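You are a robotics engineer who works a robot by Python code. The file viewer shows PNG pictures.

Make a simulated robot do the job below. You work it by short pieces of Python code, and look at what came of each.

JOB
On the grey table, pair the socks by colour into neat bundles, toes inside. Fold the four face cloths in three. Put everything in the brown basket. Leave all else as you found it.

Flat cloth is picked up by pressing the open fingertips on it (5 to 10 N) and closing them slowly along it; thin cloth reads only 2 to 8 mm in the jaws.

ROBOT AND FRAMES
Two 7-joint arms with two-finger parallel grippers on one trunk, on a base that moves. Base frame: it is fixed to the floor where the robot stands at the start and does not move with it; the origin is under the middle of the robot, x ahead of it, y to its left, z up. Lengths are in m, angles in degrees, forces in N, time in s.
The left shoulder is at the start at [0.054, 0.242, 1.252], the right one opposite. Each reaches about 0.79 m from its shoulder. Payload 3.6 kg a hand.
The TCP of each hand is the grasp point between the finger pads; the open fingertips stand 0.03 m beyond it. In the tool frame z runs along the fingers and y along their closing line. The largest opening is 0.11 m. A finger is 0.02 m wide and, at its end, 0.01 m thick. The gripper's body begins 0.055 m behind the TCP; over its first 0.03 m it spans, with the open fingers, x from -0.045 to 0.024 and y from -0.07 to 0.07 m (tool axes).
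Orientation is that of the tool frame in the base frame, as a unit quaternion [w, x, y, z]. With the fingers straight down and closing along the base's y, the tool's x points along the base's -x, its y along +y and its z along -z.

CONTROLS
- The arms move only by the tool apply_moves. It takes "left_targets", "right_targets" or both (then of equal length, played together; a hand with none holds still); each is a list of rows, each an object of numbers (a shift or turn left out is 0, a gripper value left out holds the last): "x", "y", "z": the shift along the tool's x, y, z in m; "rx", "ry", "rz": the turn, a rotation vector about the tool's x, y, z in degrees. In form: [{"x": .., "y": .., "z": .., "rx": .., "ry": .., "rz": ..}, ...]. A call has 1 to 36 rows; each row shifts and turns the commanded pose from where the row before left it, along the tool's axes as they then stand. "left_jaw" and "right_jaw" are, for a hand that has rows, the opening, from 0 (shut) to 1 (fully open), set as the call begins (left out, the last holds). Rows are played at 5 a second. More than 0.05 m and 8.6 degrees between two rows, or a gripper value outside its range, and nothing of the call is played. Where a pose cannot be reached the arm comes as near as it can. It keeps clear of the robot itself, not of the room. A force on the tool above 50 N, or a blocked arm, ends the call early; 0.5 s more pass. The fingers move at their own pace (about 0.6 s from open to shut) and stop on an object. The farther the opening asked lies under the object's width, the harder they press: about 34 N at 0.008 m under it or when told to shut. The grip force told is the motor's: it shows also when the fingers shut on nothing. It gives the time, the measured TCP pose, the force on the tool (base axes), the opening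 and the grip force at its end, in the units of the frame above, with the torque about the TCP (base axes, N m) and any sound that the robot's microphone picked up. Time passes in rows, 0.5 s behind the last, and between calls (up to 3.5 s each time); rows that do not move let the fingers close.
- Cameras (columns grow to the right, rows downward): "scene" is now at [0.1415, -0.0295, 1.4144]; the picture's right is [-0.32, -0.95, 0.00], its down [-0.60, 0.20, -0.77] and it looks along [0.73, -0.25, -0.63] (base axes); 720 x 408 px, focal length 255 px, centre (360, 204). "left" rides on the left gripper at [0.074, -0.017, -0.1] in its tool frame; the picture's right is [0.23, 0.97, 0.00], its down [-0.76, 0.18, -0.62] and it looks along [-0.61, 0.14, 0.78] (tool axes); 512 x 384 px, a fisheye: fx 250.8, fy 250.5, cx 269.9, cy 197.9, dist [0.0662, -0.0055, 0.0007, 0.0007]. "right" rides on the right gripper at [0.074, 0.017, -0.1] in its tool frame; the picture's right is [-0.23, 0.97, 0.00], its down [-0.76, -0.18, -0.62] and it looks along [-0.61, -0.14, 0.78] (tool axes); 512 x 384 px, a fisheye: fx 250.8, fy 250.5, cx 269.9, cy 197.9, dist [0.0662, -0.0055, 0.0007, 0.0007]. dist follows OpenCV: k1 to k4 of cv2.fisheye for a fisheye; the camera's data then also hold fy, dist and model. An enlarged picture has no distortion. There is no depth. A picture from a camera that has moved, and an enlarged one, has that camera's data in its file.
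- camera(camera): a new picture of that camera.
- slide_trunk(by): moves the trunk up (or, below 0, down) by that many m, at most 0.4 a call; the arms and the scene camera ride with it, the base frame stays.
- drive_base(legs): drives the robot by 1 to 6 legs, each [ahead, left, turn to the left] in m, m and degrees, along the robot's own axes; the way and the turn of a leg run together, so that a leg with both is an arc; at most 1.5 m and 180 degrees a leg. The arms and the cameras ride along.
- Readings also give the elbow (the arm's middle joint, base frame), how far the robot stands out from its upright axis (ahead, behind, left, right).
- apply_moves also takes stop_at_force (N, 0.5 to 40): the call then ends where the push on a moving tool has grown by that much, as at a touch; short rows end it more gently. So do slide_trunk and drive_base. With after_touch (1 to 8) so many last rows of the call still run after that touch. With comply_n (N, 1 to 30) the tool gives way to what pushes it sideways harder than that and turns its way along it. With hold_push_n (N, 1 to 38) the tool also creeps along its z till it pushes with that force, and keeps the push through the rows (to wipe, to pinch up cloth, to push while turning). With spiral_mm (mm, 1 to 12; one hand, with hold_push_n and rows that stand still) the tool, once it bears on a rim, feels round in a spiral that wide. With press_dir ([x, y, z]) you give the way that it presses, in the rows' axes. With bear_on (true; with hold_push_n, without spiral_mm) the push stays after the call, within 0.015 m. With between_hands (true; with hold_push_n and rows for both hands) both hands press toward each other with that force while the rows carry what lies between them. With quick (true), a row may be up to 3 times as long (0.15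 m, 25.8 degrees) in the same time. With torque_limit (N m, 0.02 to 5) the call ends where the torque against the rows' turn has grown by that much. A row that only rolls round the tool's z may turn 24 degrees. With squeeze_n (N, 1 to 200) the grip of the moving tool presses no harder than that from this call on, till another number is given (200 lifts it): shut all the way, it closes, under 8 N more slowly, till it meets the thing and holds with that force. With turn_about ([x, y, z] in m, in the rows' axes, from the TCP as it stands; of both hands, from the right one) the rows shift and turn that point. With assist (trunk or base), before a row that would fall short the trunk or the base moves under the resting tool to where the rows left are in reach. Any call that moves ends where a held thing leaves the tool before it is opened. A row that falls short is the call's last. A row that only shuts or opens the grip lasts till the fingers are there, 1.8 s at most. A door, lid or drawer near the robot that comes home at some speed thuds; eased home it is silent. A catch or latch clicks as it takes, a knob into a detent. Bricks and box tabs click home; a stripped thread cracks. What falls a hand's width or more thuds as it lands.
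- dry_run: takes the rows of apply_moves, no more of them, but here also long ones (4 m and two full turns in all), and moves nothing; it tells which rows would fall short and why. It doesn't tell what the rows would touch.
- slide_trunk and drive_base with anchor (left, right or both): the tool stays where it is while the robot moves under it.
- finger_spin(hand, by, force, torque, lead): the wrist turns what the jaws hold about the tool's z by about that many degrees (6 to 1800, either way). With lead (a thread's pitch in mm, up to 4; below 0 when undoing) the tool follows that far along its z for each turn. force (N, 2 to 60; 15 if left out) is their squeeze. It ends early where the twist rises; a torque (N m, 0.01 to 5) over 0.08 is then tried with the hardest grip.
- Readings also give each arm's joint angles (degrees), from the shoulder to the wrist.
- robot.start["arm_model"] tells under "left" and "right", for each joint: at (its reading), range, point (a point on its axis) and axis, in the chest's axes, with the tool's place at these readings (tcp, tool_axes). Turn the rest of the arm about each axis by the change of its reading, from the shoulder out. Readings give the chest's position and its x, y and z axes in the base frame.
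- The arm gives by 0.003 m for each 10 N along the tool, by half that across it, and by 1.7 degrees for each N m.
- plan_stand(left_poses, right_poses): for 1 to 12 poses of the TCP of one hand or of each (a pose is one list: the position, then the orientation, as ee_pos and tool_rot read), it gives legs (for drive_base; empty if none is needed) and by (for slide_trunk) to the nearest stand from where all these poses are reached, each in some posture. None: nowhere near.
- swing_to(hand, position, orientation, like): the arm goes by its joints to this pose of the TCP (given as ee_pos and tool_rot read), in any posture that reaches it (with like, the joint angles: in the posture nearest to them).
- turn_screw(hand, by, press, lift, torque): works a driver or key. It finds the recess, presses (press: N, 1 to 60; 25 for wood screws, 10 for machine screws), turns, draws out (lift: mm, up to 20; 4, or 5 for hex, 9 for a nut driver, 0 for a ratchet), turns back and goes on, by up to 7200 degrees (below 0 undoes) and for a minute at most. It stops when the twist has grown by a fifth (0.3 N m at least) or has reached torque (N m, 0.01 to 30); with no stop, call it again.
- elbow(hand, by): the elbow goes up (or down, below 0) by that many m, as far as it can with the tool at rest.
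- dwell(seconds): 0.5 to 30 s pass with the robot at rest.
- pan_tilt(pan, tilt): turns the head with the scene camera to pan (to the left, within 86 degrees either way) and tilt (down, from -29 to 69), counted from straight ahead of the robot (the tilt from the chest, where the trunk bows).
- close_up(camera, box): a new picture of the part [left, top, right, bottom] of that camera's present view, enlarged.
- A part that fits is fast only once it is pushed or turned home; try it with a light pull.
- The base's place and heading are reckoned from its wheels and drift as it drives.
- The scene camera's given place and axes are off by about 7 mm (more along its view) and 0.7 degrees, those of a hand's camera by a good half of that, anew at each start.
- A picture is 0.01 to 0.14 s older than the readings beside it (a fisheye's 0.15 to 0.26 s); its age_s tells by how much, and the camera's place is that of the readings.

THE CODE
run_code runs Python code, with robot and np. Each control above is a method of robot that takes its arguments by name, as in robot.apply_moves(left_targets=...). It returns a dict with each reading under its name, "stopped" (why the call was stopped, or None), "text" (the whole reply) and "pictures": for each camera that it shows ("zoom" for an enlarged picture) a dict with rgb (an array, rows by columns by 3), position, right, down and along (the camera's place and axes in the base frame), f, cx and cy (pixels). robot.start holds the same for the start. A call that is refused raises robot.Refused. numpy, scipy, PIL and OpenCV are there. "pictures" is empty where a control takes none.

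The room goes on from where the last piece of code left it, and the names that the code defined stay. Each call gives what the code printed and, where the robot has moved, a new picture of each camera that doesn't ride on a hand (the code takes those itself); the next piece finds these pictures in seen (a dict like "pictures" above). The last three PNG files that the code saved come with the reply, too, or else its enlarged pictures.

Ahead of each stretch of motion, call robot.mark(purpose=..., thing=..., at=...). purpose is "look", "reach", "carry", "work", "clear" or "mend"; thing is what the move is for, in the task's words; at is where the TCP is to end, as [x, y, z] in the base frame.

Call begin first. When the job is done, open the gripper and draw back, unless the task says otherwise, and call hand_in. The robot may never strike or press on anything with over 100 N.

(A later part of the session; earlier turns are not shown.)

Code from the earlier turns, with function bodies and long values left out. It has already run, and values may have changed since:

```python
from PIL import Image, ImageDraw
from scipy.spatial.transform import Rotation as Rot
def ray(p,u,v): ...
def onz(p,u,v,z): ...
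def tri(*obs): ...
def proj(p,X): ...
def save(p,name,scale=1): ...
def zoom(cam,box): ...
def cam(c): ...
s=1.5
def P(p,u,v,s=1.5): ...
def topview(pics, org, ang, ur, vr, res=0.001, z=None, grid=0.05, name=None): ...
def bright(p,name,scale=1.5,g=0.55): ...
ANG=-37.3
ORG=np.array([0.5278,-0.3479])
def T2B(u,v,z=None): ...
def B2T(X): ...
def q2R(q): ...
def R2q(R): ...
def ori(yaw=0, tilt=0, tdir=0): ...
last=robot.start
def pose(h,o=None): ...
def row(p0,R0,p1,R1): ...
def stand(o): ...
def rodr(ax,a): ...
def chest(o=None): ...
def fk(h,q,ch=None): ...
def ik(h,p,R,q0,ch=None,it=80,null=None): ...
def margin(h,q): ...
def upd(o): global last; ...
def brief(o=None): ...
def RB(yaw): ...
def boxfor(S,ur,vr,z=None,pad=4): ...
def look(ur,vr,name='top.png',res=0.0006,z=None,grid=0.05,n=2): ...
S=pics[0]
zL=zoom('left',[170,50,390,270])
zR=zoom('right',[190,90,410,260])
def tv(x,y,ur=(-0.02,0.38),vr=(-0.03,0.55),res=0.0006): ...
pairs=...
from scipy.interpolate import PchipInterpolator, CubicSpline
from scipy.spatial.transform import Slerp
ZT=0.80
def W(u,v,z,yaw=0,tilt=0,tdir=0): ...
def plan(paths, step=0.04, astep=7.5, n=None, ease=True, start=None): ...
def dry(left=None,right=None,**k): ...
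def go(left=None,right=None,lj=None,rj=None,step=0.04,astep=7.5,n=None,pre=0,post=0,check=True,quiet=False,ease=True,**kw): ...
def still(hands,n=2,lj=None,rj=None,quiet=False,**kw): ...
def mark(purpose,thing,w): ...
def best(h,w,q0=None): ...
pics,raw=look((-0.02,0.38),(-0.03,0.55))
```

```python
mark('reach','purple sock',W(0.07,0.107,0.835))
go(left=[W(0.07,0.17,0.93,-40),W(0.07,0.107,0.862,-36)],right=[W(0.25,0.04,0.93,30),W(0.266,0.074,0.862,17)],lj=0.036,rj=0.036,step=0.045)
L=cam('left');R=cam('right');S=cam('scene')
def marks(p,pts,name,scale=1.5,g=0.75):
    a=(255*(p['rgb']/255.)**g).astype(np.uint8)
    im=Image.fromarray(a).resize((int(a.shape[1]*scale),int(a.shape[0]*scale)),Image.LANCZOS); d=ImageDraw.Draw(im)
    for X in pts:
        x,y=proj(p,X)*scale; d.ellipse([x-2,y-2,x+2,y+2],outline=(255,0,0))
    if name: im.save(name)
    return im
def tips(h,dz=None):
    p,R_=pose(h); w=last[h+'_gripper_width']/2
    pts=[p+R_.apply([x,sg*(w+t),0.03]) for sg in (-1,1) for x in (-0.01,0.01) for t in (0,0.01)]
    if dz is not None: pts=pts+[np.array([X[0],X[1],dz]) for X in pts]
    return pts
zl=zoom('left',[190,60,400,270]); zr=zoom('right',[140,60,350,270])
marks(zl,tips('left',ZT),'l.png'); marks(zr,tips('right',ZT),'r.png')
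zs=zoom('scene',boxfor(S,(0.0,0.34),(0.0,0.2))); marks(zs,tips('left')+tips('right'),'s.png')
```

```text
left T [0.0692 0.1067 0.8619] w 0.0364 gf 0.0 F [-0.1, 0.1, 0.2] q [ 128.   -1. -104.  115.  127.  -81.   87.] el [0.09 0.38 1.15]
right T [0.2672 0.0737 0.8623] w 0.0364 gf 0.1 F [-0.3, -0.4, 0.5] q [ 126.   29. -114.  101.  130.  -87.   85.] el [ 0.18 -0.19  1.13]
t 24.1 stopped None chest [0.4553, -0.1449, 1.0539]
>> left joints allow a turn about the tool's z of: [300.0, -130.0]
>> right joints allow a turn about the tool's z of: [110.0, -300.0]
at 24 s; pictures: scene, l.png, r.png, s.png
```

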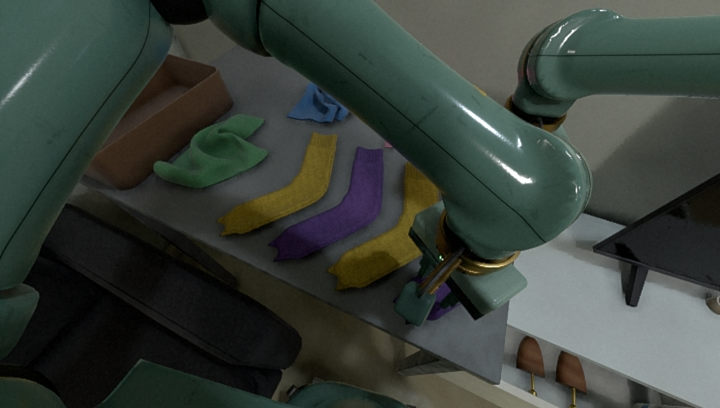

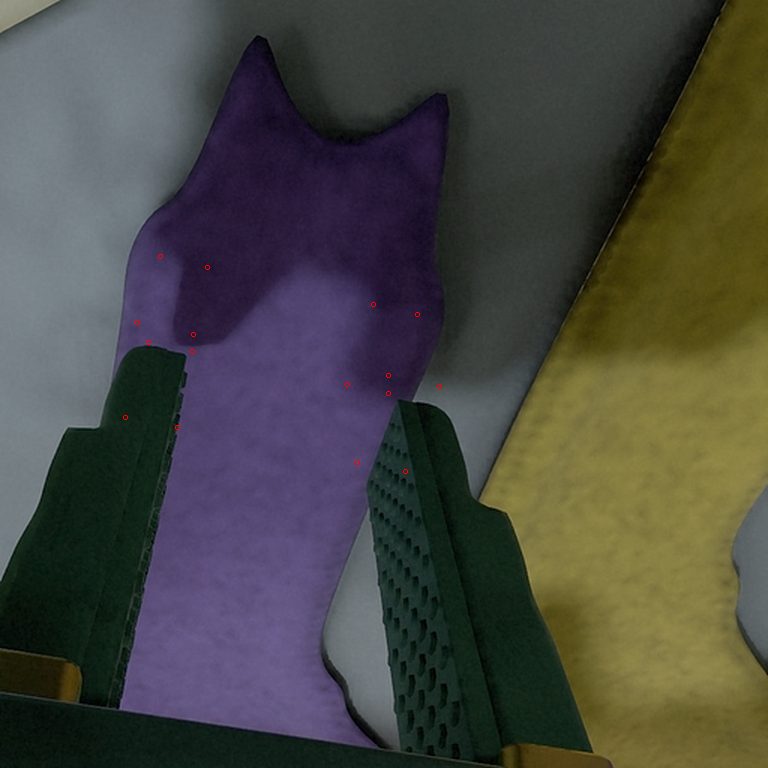

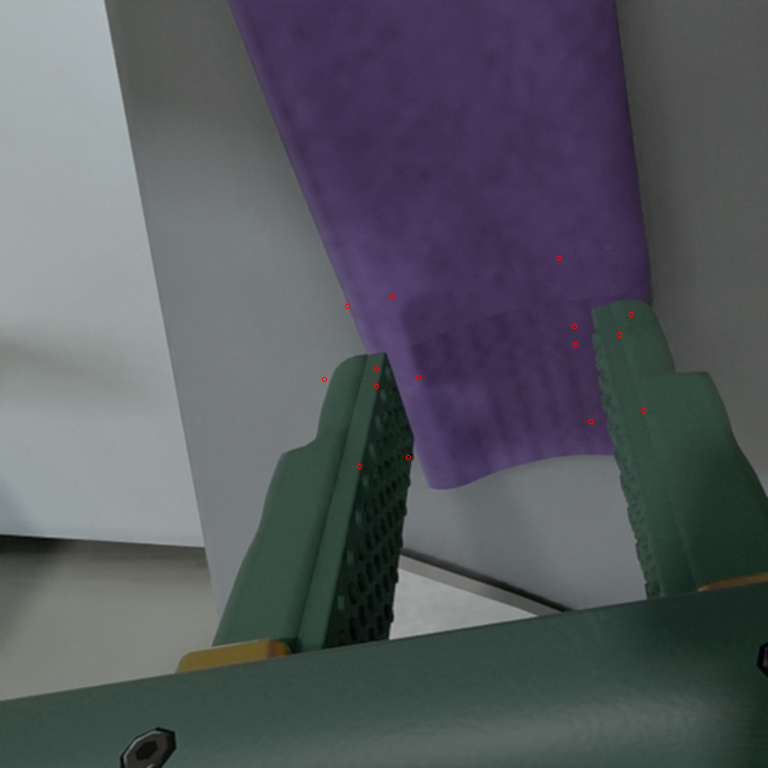

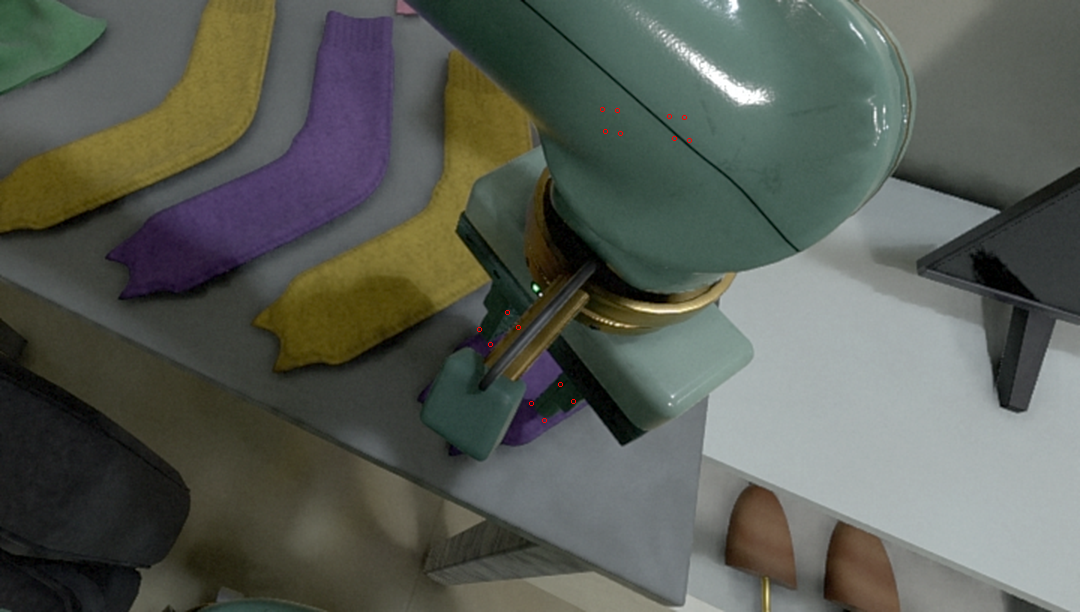

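```python
o=go(left=[W(0.0695,0.107,0.822,-36)],right=[W(0.266,0.074,0.822,17)],step=0.008,stop_at_force=3,ease=False)
o=still(['left','right'],n=4,hold_push_n=7)
zl=zoom('left',[190,60,400,270]); zr=zoom('right',[140,60,350,270])
marks(zl,tips('left'),'l.png'); marks(zr,tips('right'),'r.png')
```

```text
left T [0.0691 0.1072 0.8343] w 0.0364 gf 0.1 F [0.0, 0.2, 1.1] q [ 124.   -2. -107.  115.  122.  -80.   88.] el [0.09 0.37 1.13]
right T [0.2652 0.0739 0.8333] w 0.0364 gf 0.0 F [0.0, -0.1, 0.4] q [ 123.   28. -115.  101.  125.  -84.   86.] el [ 0.18 -0.19  1.11]
t 26.1 stopped stopped in row 6 (left hand): the force on the tool changed by as much as was asked; the commanded pose now lies on the row's line, as far along as the tool got chest [0.4556, -0.1452, 1.0532]
>> left joints allow a turn about the tool's z of: [300.0, -130.0]
>> right joints allow a turn about the tool's z of: [110.0, -300.0]
>> stopped in row 6 (left hand): the force on the tool changed by as much as was asked; the commanded pose now lies on the row's line, as far along as the tool got
left T [0.0691 0.1071 0.8338] w 0.0364 gf 0.0 F [-0.3, 1.0, 6.8] q [ 124.   -2. -107.  115.  122.  -80.   88.] el [0.09 0.37 1.13]
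right T [0.2652 0.0739 0.8316] w 0.0364 gf 0.1 F [0.3, -0.8, 7.3] q [ 122.   28. -115.  101.  125.  -84.   85.] el [ 0.18 -0.19  1.11]
t 27.0 stopped None chest [0.4549, -0.1446, 1.0534]
>> left joints allow a turn about the tool's z of: [300.0, -130.0]
>> right joints allow a turn about the tool's z of: [110.0, -300.0]
at 27 s; pictures: scene, l.png, r.png
```

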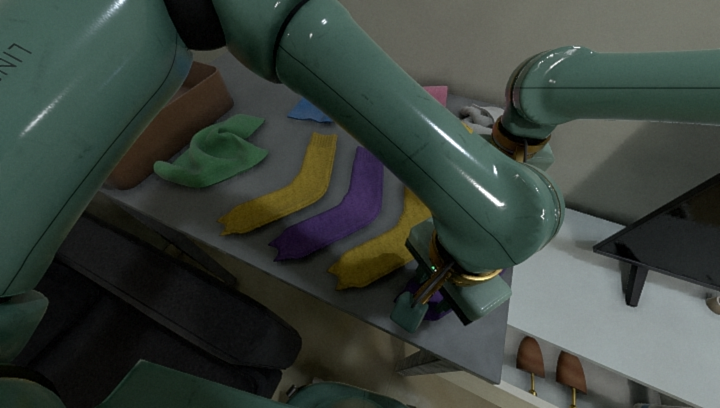

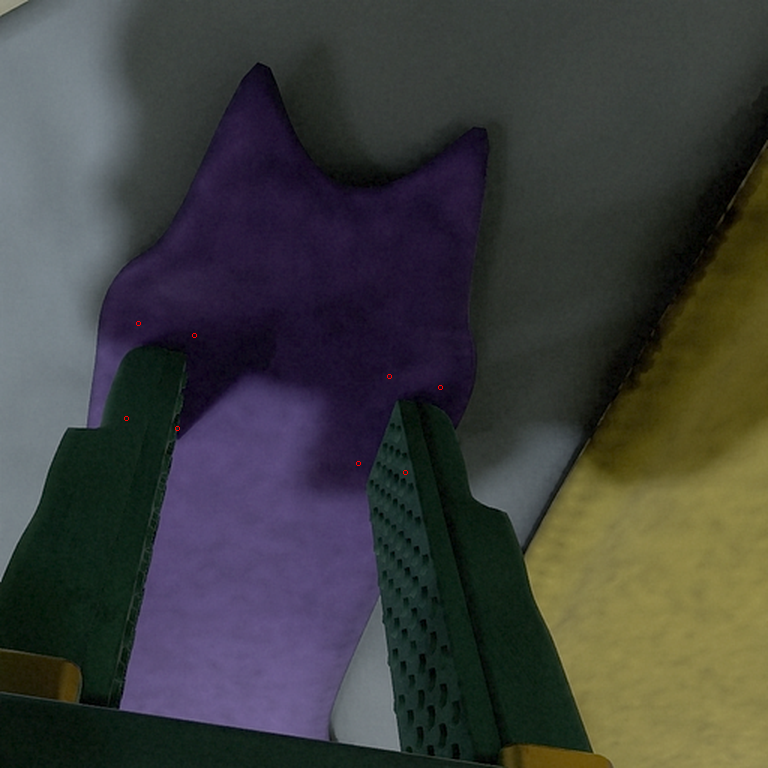

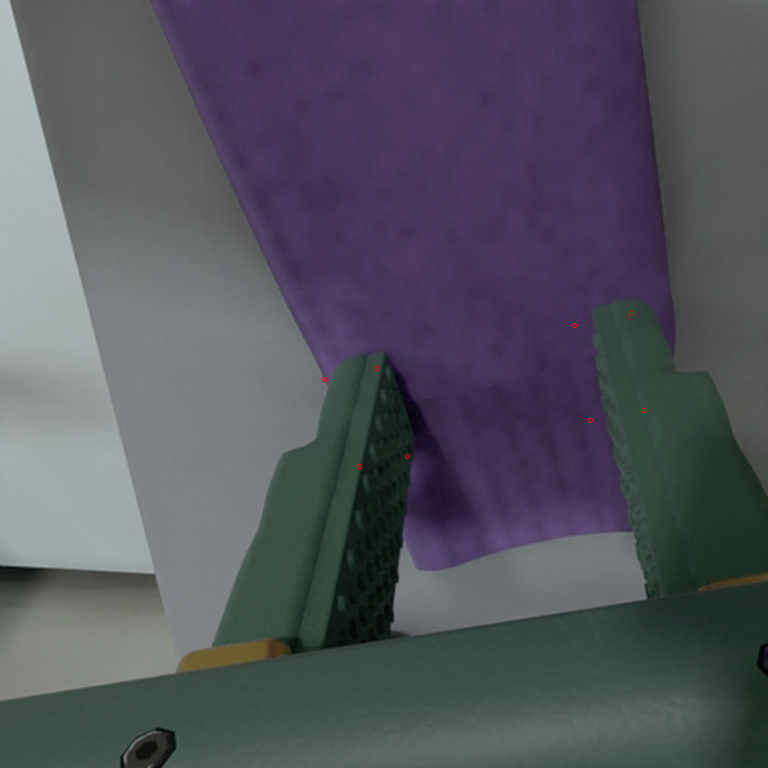

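```python
o=still(['left','right'],n=6,lj=0,rj=0,hold_push_n=7,squeeze_n=25)
zl=zoom('left',[190,60,400,270]); zr=zoom('right',[140,60,350,270])
marks(zl,[],'l.png'); marks(zr,[],'r.png')
```

```text
left T [0.069  0.1071 0.8338] w 0.0034 gf 20.6 F [-0.9, -1.2, 6.3] q [ 124.   -2. -107.  115.  121.  -79.   89.] el [0.09 0.37 1.13]
right T [0.2651 0.0745 0.8317] w 0.0037 gf 20.6 F [-1.3, -0.6, 7.8] q [ 122.   28. -115.  101.  125.  -84.   86.] el [ 0.18 -0.19  1.11]
t 29.6 stopped None chest [0.4547, -0.1448, 1.0534]
>> left joints allow a turn about the tool's z of: [300.0, -130.0]
>> right joints allow a turn about the tool's z of: [110.0, -300.0]
at 30 s; pictures: scene, l.png, r.png
```

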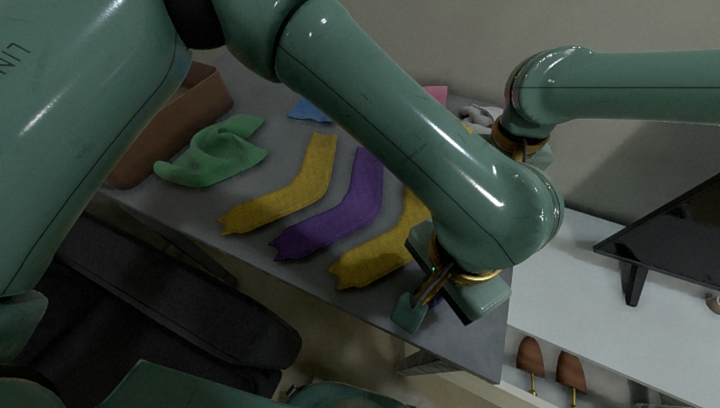

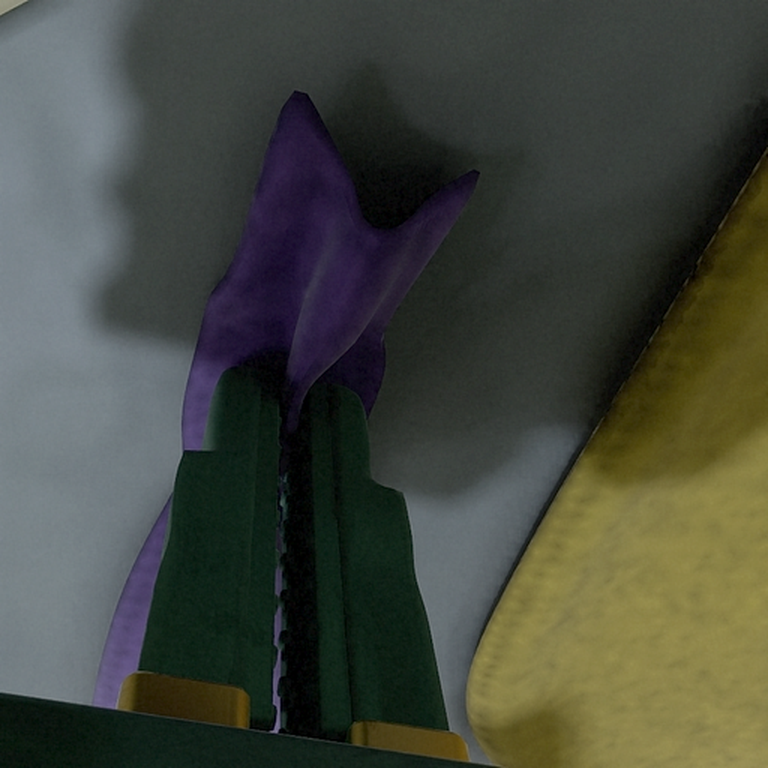

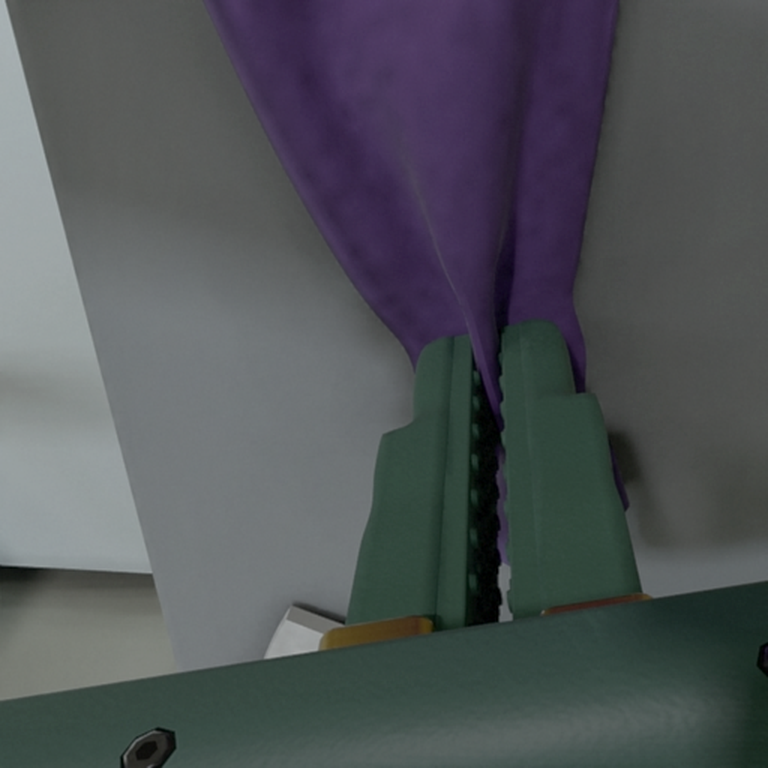

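```python
mark('carry','purple sock',W(0.069,0.3285,0.84))
o=go(left=[W(0.069,0.107,0.89,-36),W(0.069,0.15,0.93,-36),W(0.069,0.27,0.925,-36)],right=[W(0.265,0.074,0.888,17),W(0.265,0.117,0.928,17),W(0.265,0.237,0.923,17)],step=0.028)
L=cam('left');R=cam('right');S=cam('scene')
marks(L,[],'l.png'); marks(R,[],'r.png'); marks(zoom('scene',boxfor(S,(0.0,0.34),(0.1,0.45),z=0.85)),[],'s.png')
```

```text
left T [0.0697 0.2703 0.9228] w 0.0034 gf 20.5 F [-0.4, -0.2, 0.2] q [ 134.   33. -103.  132.  137.  -92.   75.] el [0.01 0.55 1.17]
right T [0.2653 0.2366 0.9198] w 0.0037 gf 21.1 F [-0.4, 0.3, 0.6] q [ 127.    0. -109.   70.  145.  -96.   88.] el [ 0.17 -0.03  1.15]
t 32.2 stopped None chest [0.4562, -0.1454, 1.0519]
>> left joints allow a turn about the tool's z of: [290.0, -130.0]
>> right joints allow a turn about the tool's z of: [100.0, -300.0]
at 32 s; pictures: scene, l.png, r.png, s.png
```

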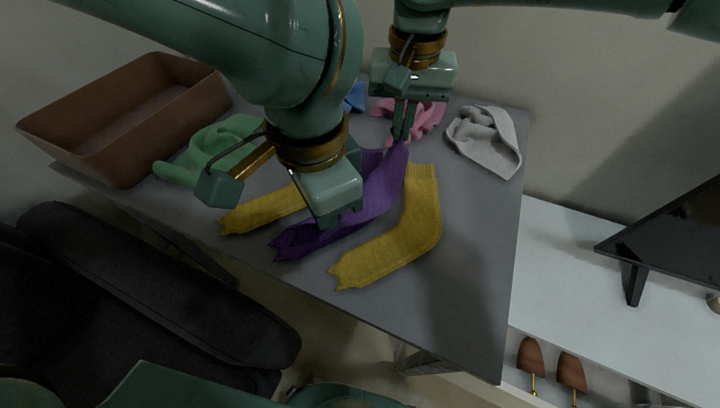

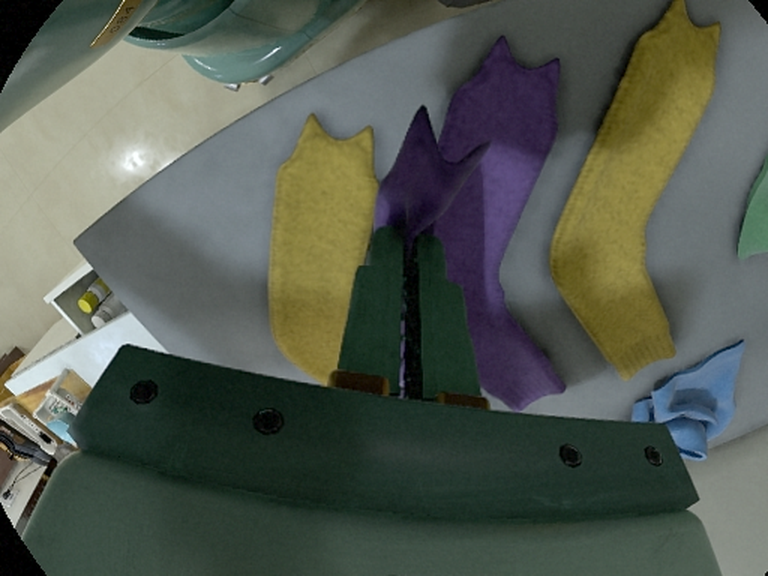

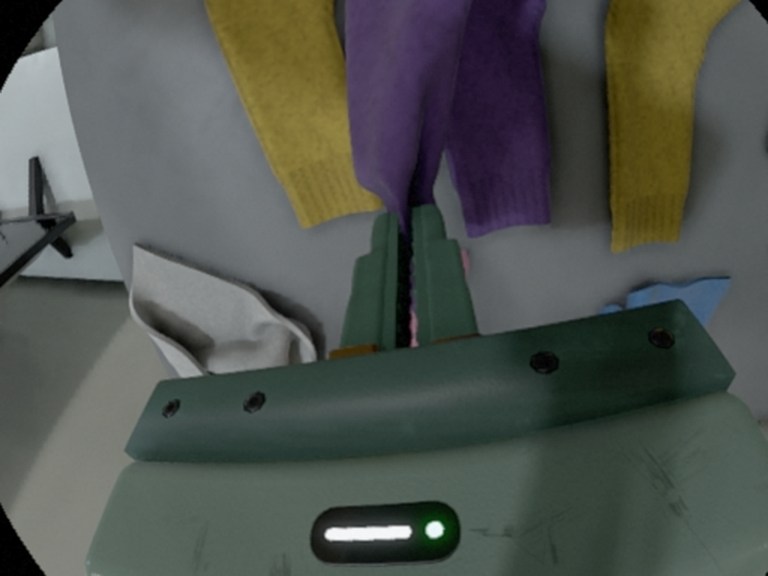

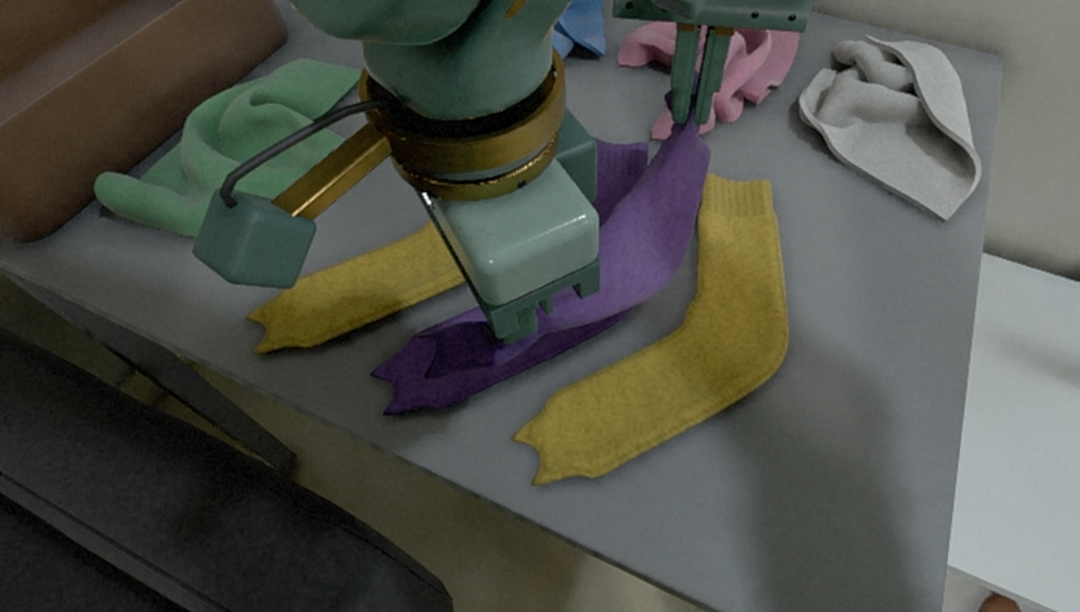

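```python
o=go(left=[W(0.069,0.300,0.895,-36),W(0.069,0.322,0.865,-36),W(0.069,0.3285,0.8395,-36)],right=[W(0.265,0.267,0.893,17),W(0.265,0.289,0.863,17),W(0.265,0.2955,0.838,17)],step=0.018)
L=cam('left');R=cam('right');S=cam('scene')
marks(L,[],'l.png'); marks(R,[],'r.png'); marks(zoom('scene',boxfor(S,(0.0,0.34),(0.18,0.45),z=0.8)),[],'s.png')
```

```text
left T [0.069  0.328  0.8395] w 0.0034 gf 20.8 F [-0.4, -0.2, 0.8] q [ 122.   44. -110.  136.  117.  -90.   70.] el [-0.01  0.6   1.1 ]
right T [0.2651 0.2953 0.8383] w 0.0037 gf 20.7 F [-0.2, 0.0, 0.8] q [ 114.  -12. -108.   54.  136.  -94.   85.] el [0.16 0.03 1.08]
t 34.0 stopped None chest [0.4554, -0.1449, 1.0535]
>> left joints allow a turn about the tool's z of: [280.0, -120.0]
>> right joints allow a turn about the tool's z of: [100.0, -270.0]
at 34 s; pictures: scene, l.png, r.png, s.png
```

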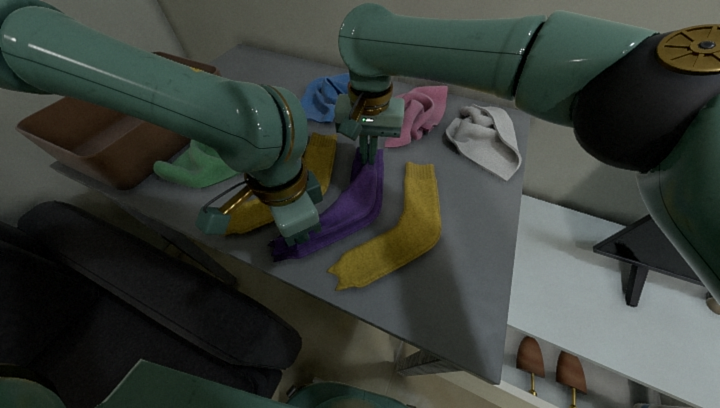

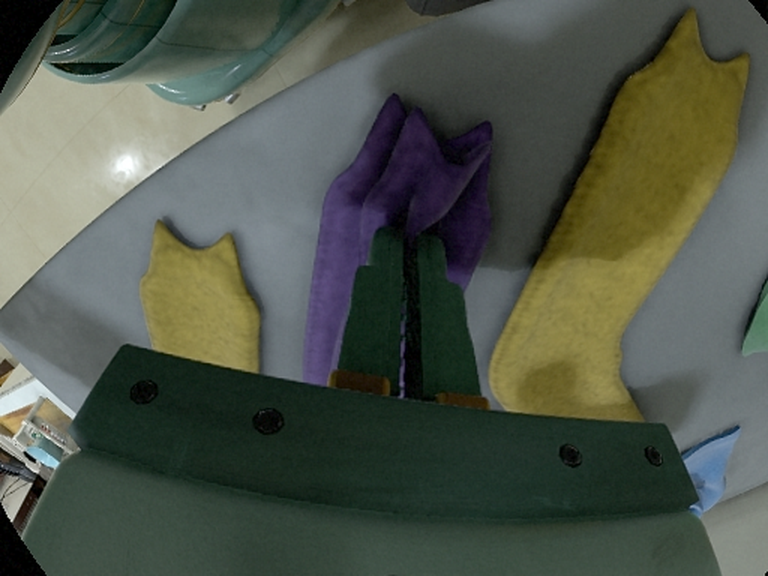

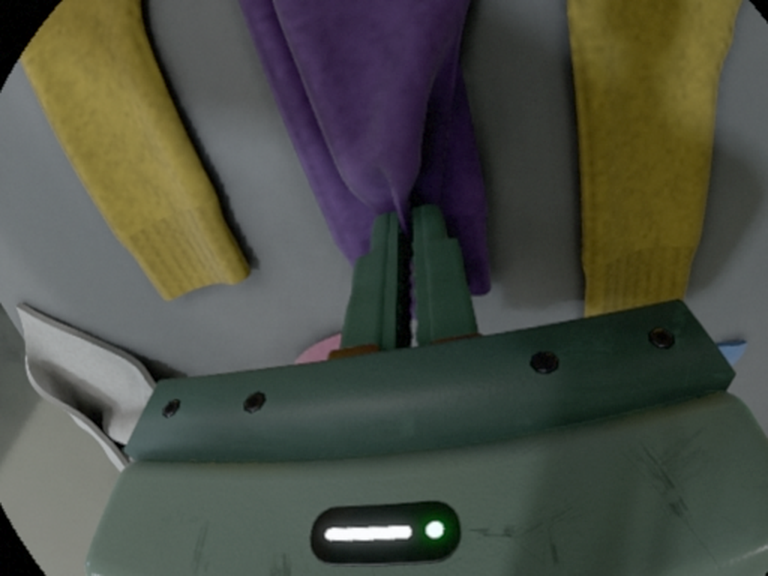

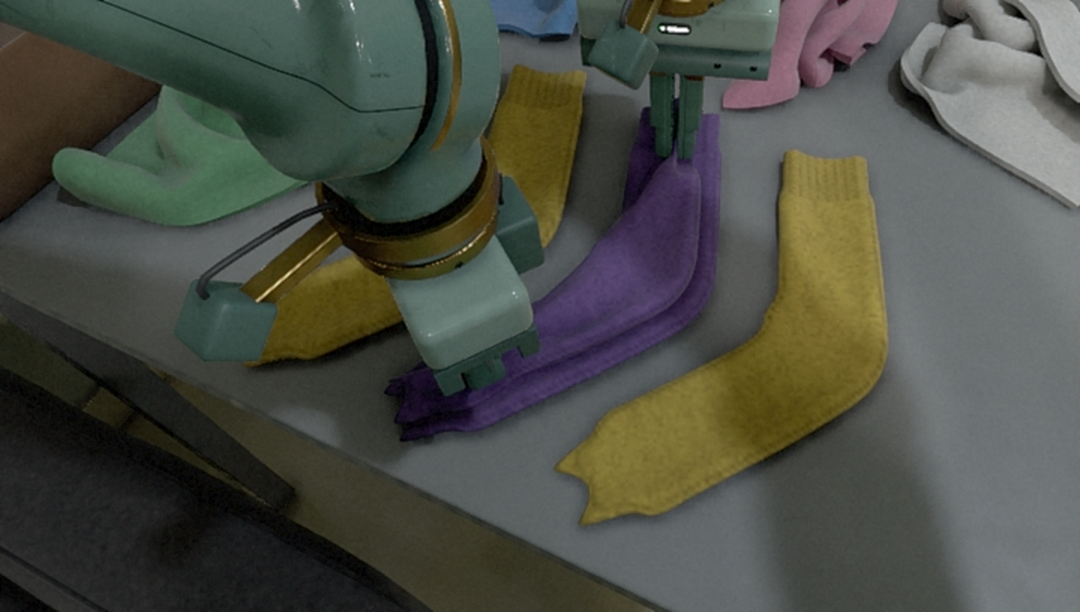

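```python
mark('clear','purple sock',W(0.069,0.3285,0.87))
o=still(['left','right'],n=3,lj=0.04,rj=0.04,quiet=True)
o=go(left=[W(0.069,0.3285,0.862,-36),W(0.062,0.333,0.875,-36)],right=[W(0.265,0.29,0.875,17),W(0.27,0.08,0.95,25)],step=0.045)
L=cam('left')
marks(L,[],'l.png')
pics,raw=look((-0.02,0.38),(0.1,0.5),n=1)
marks(pics[1],[],'s.png')
```

```text
left T [0.061  0.333  0.8749] w 0.0405 gf 0.0 F [-0.2, -0.3, 0.2] q [ 128.   46. -108.  138.  125.  -92.   70.] el [-0.03  0.6   1.12]
right T [0.2701 0.0804 0.9512] w 0.0398 gf 0.2 F [-0.1, -0.1, 0.5] q [ 131.   29. -105.   96.  142. -103.   81.] el [ 0.17 -0.19  1.16]
t 42.4 stopped None chest [0.4554, -0.1448, 1.0538]
>> left joints allow a turn about the tool's z of: [290.0, -130.0]
>> right joints allow a turn about the tool's z of: [120.0, -300.0]
at 42 s; pictures: scene, l.png, top.png, s.png
```

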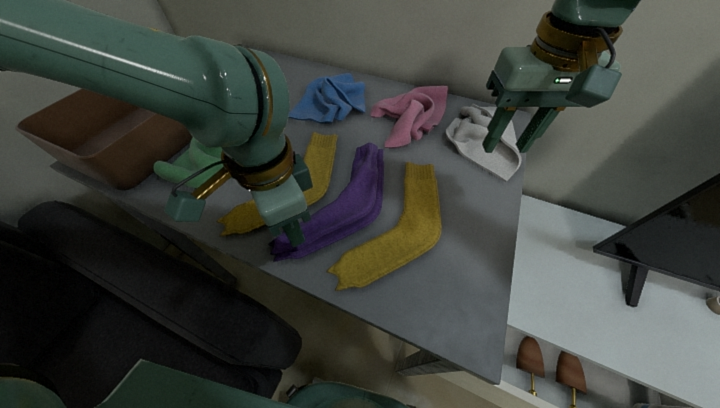

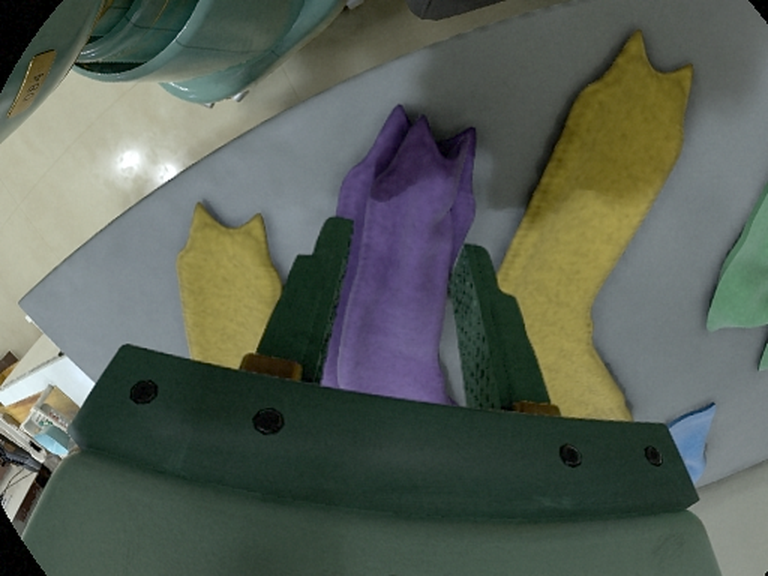

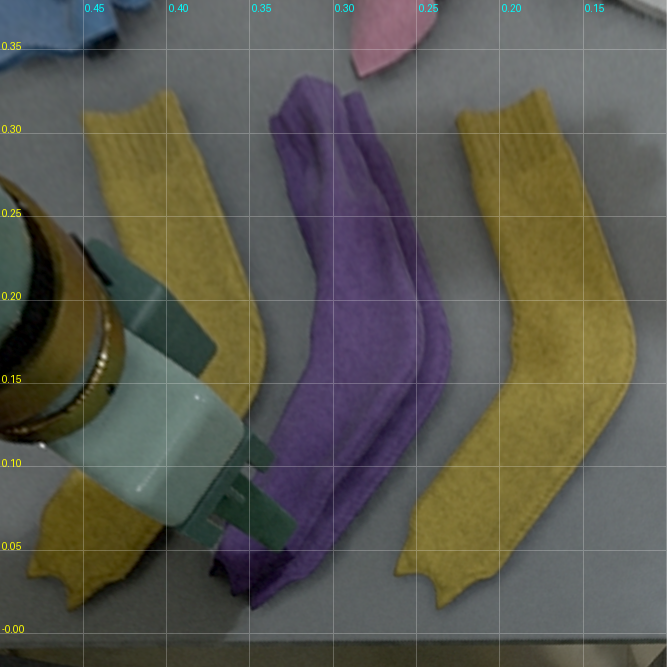

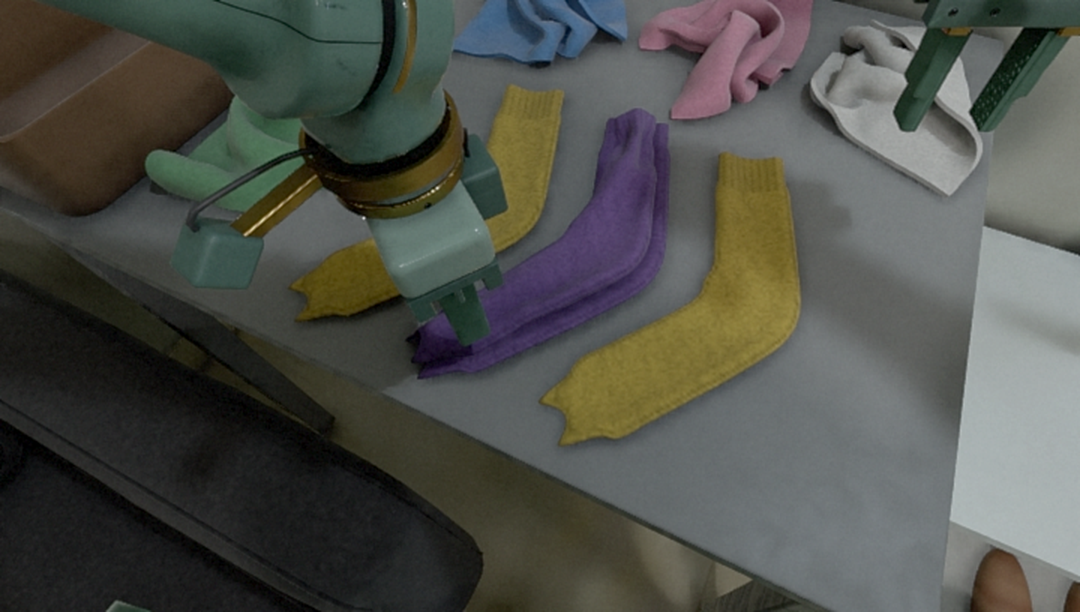

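```python
OFF={'left':(-0.0002,-0.0038),'right':(-0.0024,0.0031)}
def fix(p,c):
    p=dict(p)
    if c in OFF: p['position']=np.array(p['position'])+OFF[c][0]*np.array(p['right'])+OFF[c][1]*np.array(p['down'])
    elif 'SOFF' in globals(): p['position']=np.array(p['position'])+SOFF
    return p
def cam(c): return fix(robot.camera(camera=c)['pictures'][c],c)
def zoom(c,box): return fix(robot.close_up(camera=c,box=[int(b) for b in box])['pictures']['zoom'],c)
def handtop(h,ur,vr,name,z=None,res=0.0004,grid=0.02):
    z=ZT+0.002 if z is None else z
    p=cam(h); uv=np.array([proj(p,T2B(u,v,z)) for u in np.linspace(*ur,4) for v in np.linspace(*vr,4)])
    b=[max(0,uv[:,0].min()),max(0,uv[:,1].min()),min(512,uv[:,0].max()),min(384,uv[:,1].max())]
    pics=[p]
    if 20<b[2]-b[0]<330 and 20<b[3]-b[1]<330: pics.append(zoom(h,b))
    return pics,topview(pics,ORG,ANG,ur,vr,res=res,z=z,name=name,grid=grid)
_=handtop('left',(-0.02,0.2),(0.16,0.52),'l.png')
ZT=0.80
_=look((-0.02,0.2),(0.16,0.52),res=0.0004,z=0.802,grid=0.02,n=1)
```

```text
at 42 s; pictures: l.png, top.png
```

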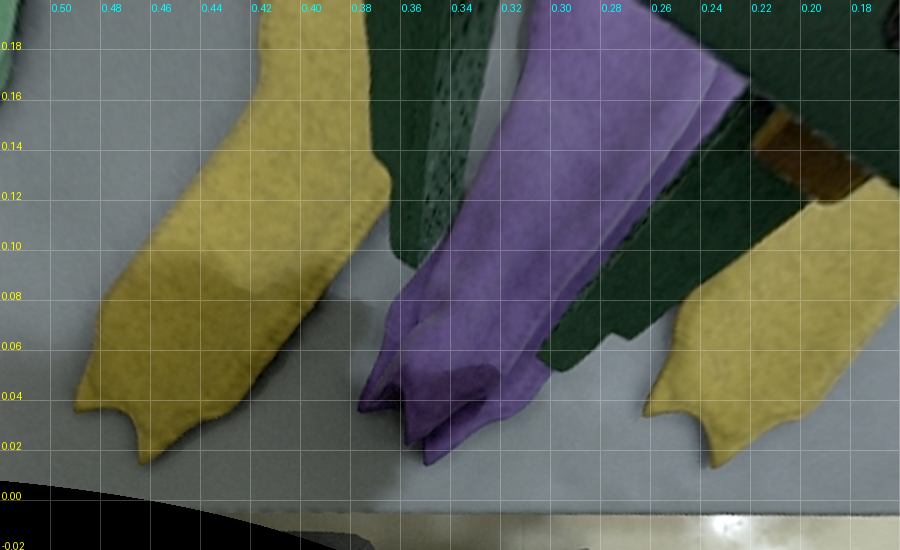

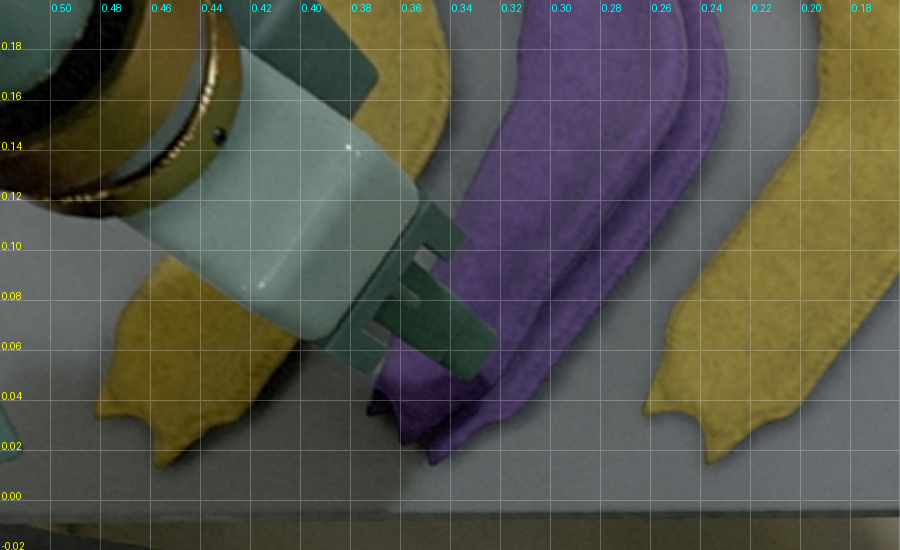

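```python
def press(hands,f=7,n=5,quiet=False):
    o=still(hands,n=n,hold_push_n=f,quiet=True)
    for i in range(3):
        if all(abs(np.array(last[h+'_wrist_force'])@pose(h)[1].apply([0,0,1]))>f*0.6 for h in hands): break
        o=still(hands,n=3,hold_push_n=f,quiet=True)
    if not quiet: brief()
def tipzoom(h,name,box=None):
    box=box or ([170,50,410,290] if h=='left' else [120,50,360,290])
    p=zoom(h,box); marks(p,[],name); return p
_b=brief
def brief(o=None):
    o=o or last
    for h in ('left','right'):
        print(h,'T',B2T(o[h+'_ee_pos']),'w',o[h+'_gripper_width'],'gf',o[h+'_grasp_force'],'F',o[h+'_wrist_force'],'q',np.round(o[h+'_joint angles']).astype(int),'el',np.round(B2T(o[h+'_elbow']),2))
    print('t',o['time'],'stopped',o['stopped'])
    for ln in o['text'].split('\n'):
        if 'joints allow' not in ln and not any(ln.startswith(k) for k in ('time','left_','right_','trunk travel','robot x','stands out','chest','head pan','stopped')): print('>>',ln)
mark('reach','toes of the purple socks',W(0.054,0.340,0.838))
o=go(left=[W(0.056,0.338,0.873,-110),W(0.054,0.340,0.852,-125)],lj=0.036,astep=8,quiet=True)
press(['left'])
tipzoom('left','l.png');
```

```text
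left T [0.0538 0.3398 0.8359] w 0.0354 gf 0.1 F [0.6, 0.4, 5.3] q [ 108   50  -97  140  118 -103  -13] el [-0.03  0.62  1.05]
right T [0.27   0.0802 0.9507] w 0.0398 gf 0.0 F [-0.1, -0.3, 0.3] q [ 130   29 -105   96  142 -103   81] el [ 0.17 -0.19  1.16]
t 48.9 stopped None
at 49 s; pictures: scene, l.png
```

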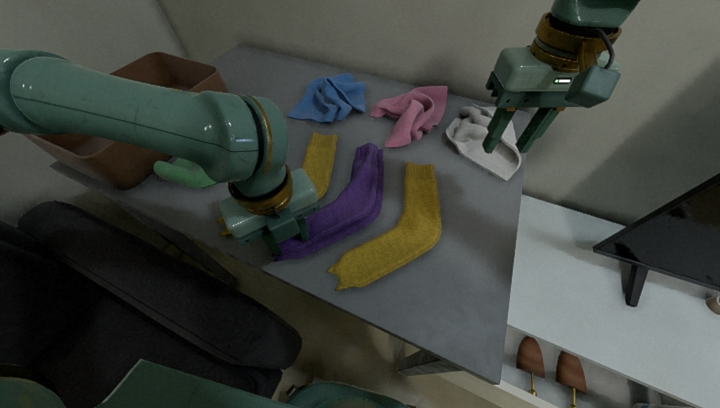

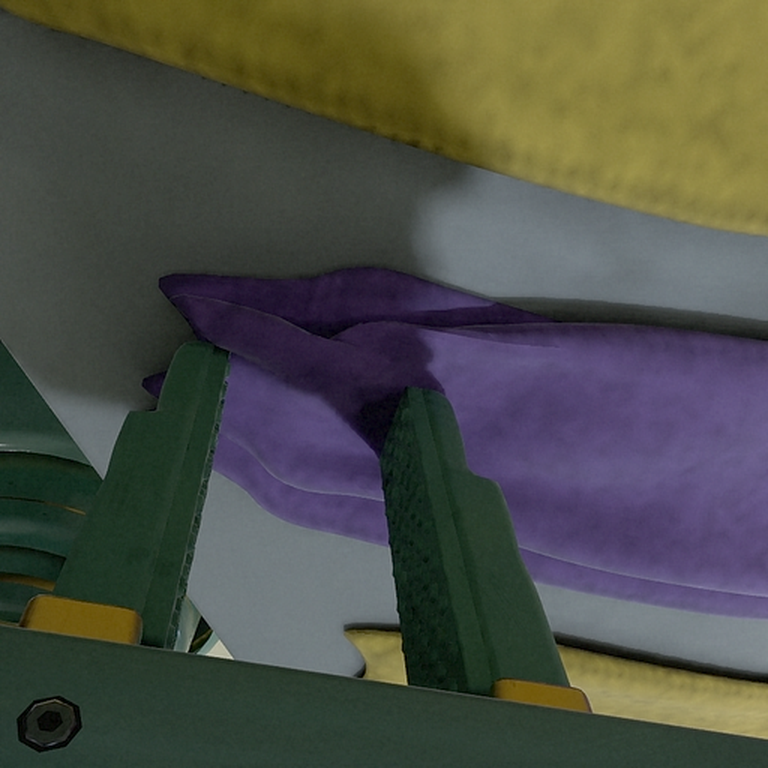

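```python
o=still(['left'],n=5,lj=0,hold_push_n=8,squeeze_n=30)
tipzoom('left','l0.png')
mark('work','toes of the purple socks',W(0.17,0.268,0.85))
o=go(left=[W(0.060,0.336,0.865,-125),W(0.075,0.3255,0.888,-125)],step=0.02)
tipzoom('left','l.png'); S=cam('scene'); marks(zoom('scene',boxfor(S,(0.0,0.34),(0.18,0.45),z=0.8)),[],'s.png');
```

```text
left T [0.0541 0.3398 0.8356] w 0.0041 gf 31.0 F [-0.3, -0.4, 8.9] q [ 108   50  -97  140  118 -103  -13] el [-0.03  0.62  1.05]
right T [0.2695 0.0799 0.951 ] w 0.0398 gf 0.1 F [-0.4, 0.0, 0.6] q [ 130   29 -105   96  142 -103   81] el [ 0.17 -0.19  1.16]
t 51.4 stopped None
left T [0.0753 0.3258 0.885 ] w 0.0037 gf 30.2 F [-0.3, 0.1, 0.2] q [ 116   46  -94  135  130 -106  -14] el [-0.01  0.6   1.09]
right T [0.2704 0.0803 0.9507] w 0.0398 gf 0.2 F [-0.1, 0.2, 0.2] q [ 131   29 -105   96  143 -103   81] el [ 0.17 -0.19  1.16]
t 52.6 stopped None
at 53 s; pictures: scene, l0.png, l.png, s.png
```

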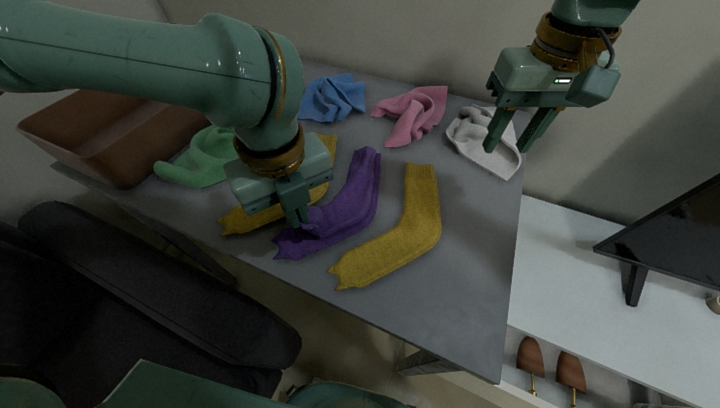

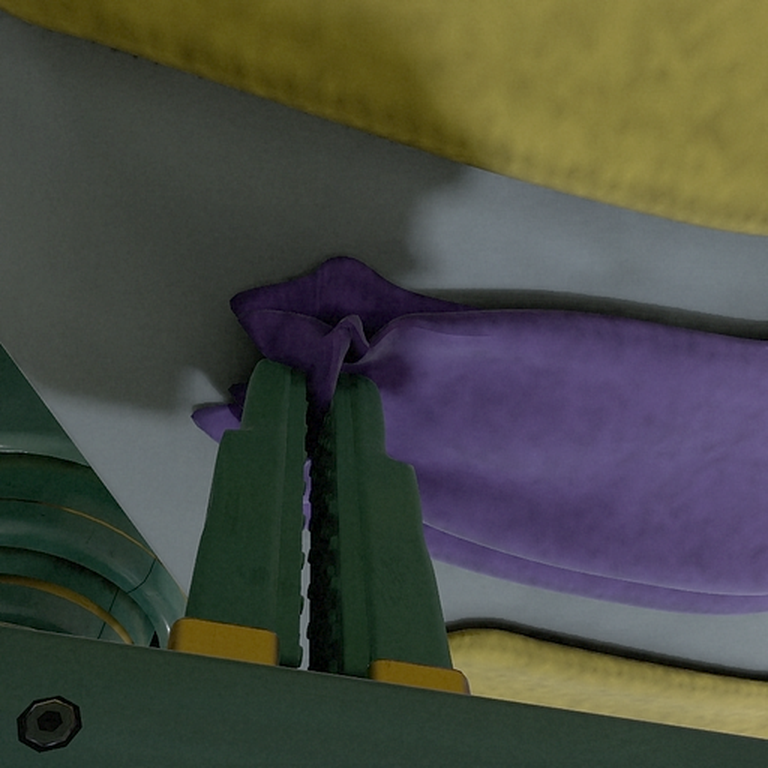

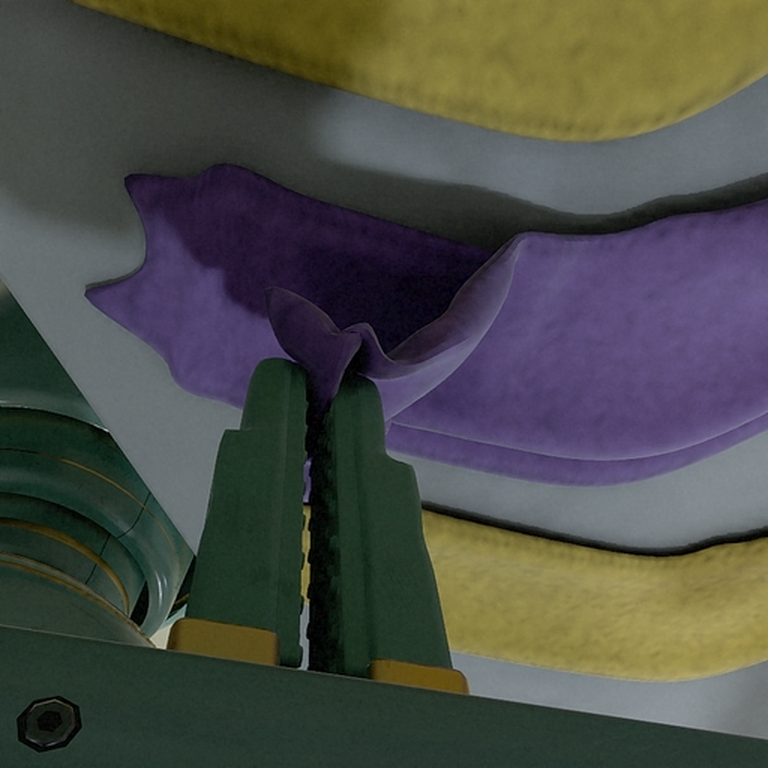

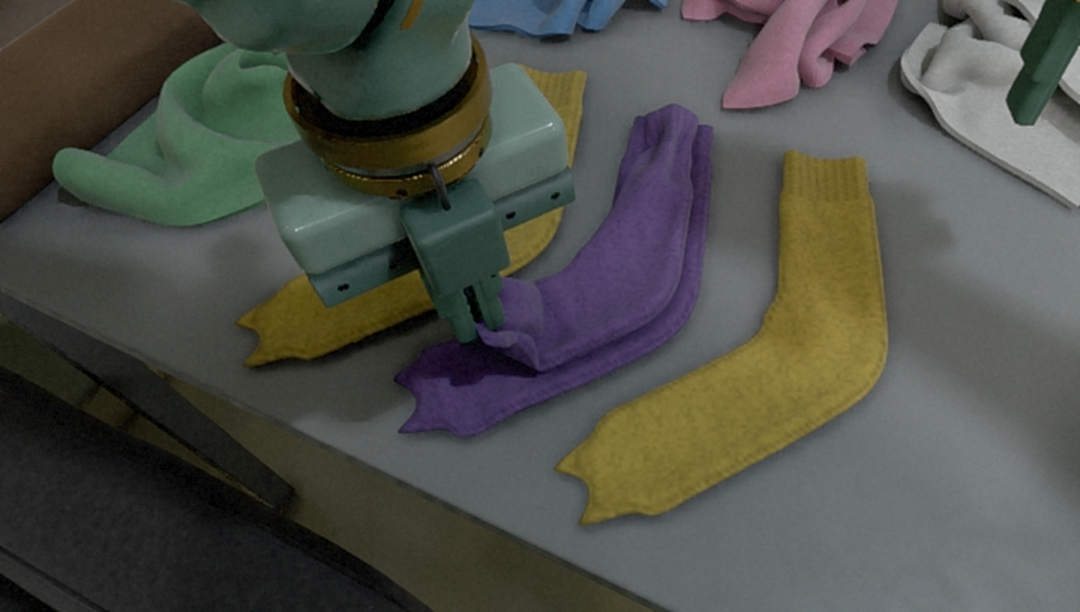

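```python
def F(u,v,h,yaw=0,tilt=0,tdir=0):
    R_=ori(yaw,tilt,tdir); return (T2B(u,v,ZT+h)-R_.apply([0,0,0.03]),R_)
def tip(h):
    p,R_=pose(h); X=B2T(p+R_.apply([0,0,0.03])); X[2]-=ZT; return X
o=go(left=[F(0.112,0.303,0.060,-125,8,145),F(0.145,0.283,0.042,-125,18,145),F(0.162,0.273,0.018,-125,25,145)],step=0.02)
tipzoom('left','l0.png')
mark('clear','toe of the upper purple sock',F(0.12,0.30,0.07,-125))
o=still(['left'],n=2,lj=0.03,quiet=True)
o=go(left=[F(0.175,0.264,0.05,-125,22,145),F(0.13,0.295,0.075,-125,8,145),F(0.075,0.33,0.06,-125)],step=0.035)
tipzoom('left','l.png',[100,0,480,330]); S=cam('scene'); marks(zoom('scene',boxfor(S,(0.0,0.34),(0.18,0.45),z=0.8)),[],'s.png');
```

```text
left T [0.1725 0.2665 0.8442] w 0.0037 gf 30.0 F [0.6, 0.6, -0.8] q [ 115   13 -106   90  152 -121  -20] el [0.09 0.46 1.08]
right T [0.2705 0.0805 0.9507] w 0.0398 gf 0.0 F [0.0, -0.1, 0.0] q [ 131   29 -105   96  142 -103   81] el [ 0.17 -0.19  1.16]
t 59.1 stopped None
left T [0.0747 0.33   0.8897] w 0.0299 gf 0.0 F [-0.3, 0.1, 0.5] q [ 118   47  -94  135  131 -105  -15] el [-0.02  0.6   1.09]
right T [0.2704 0.0803 0.9507] w 0.0398 gf 0.1 F [-0.1, 0.0, 0.2] q [ 130   29 -105   96  143 -103   81] el [ 0.17 -0.19  1.16]
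t 61.6 stopped None
at 62 s; pictures: scene, l0.png, l.png, s.png
```

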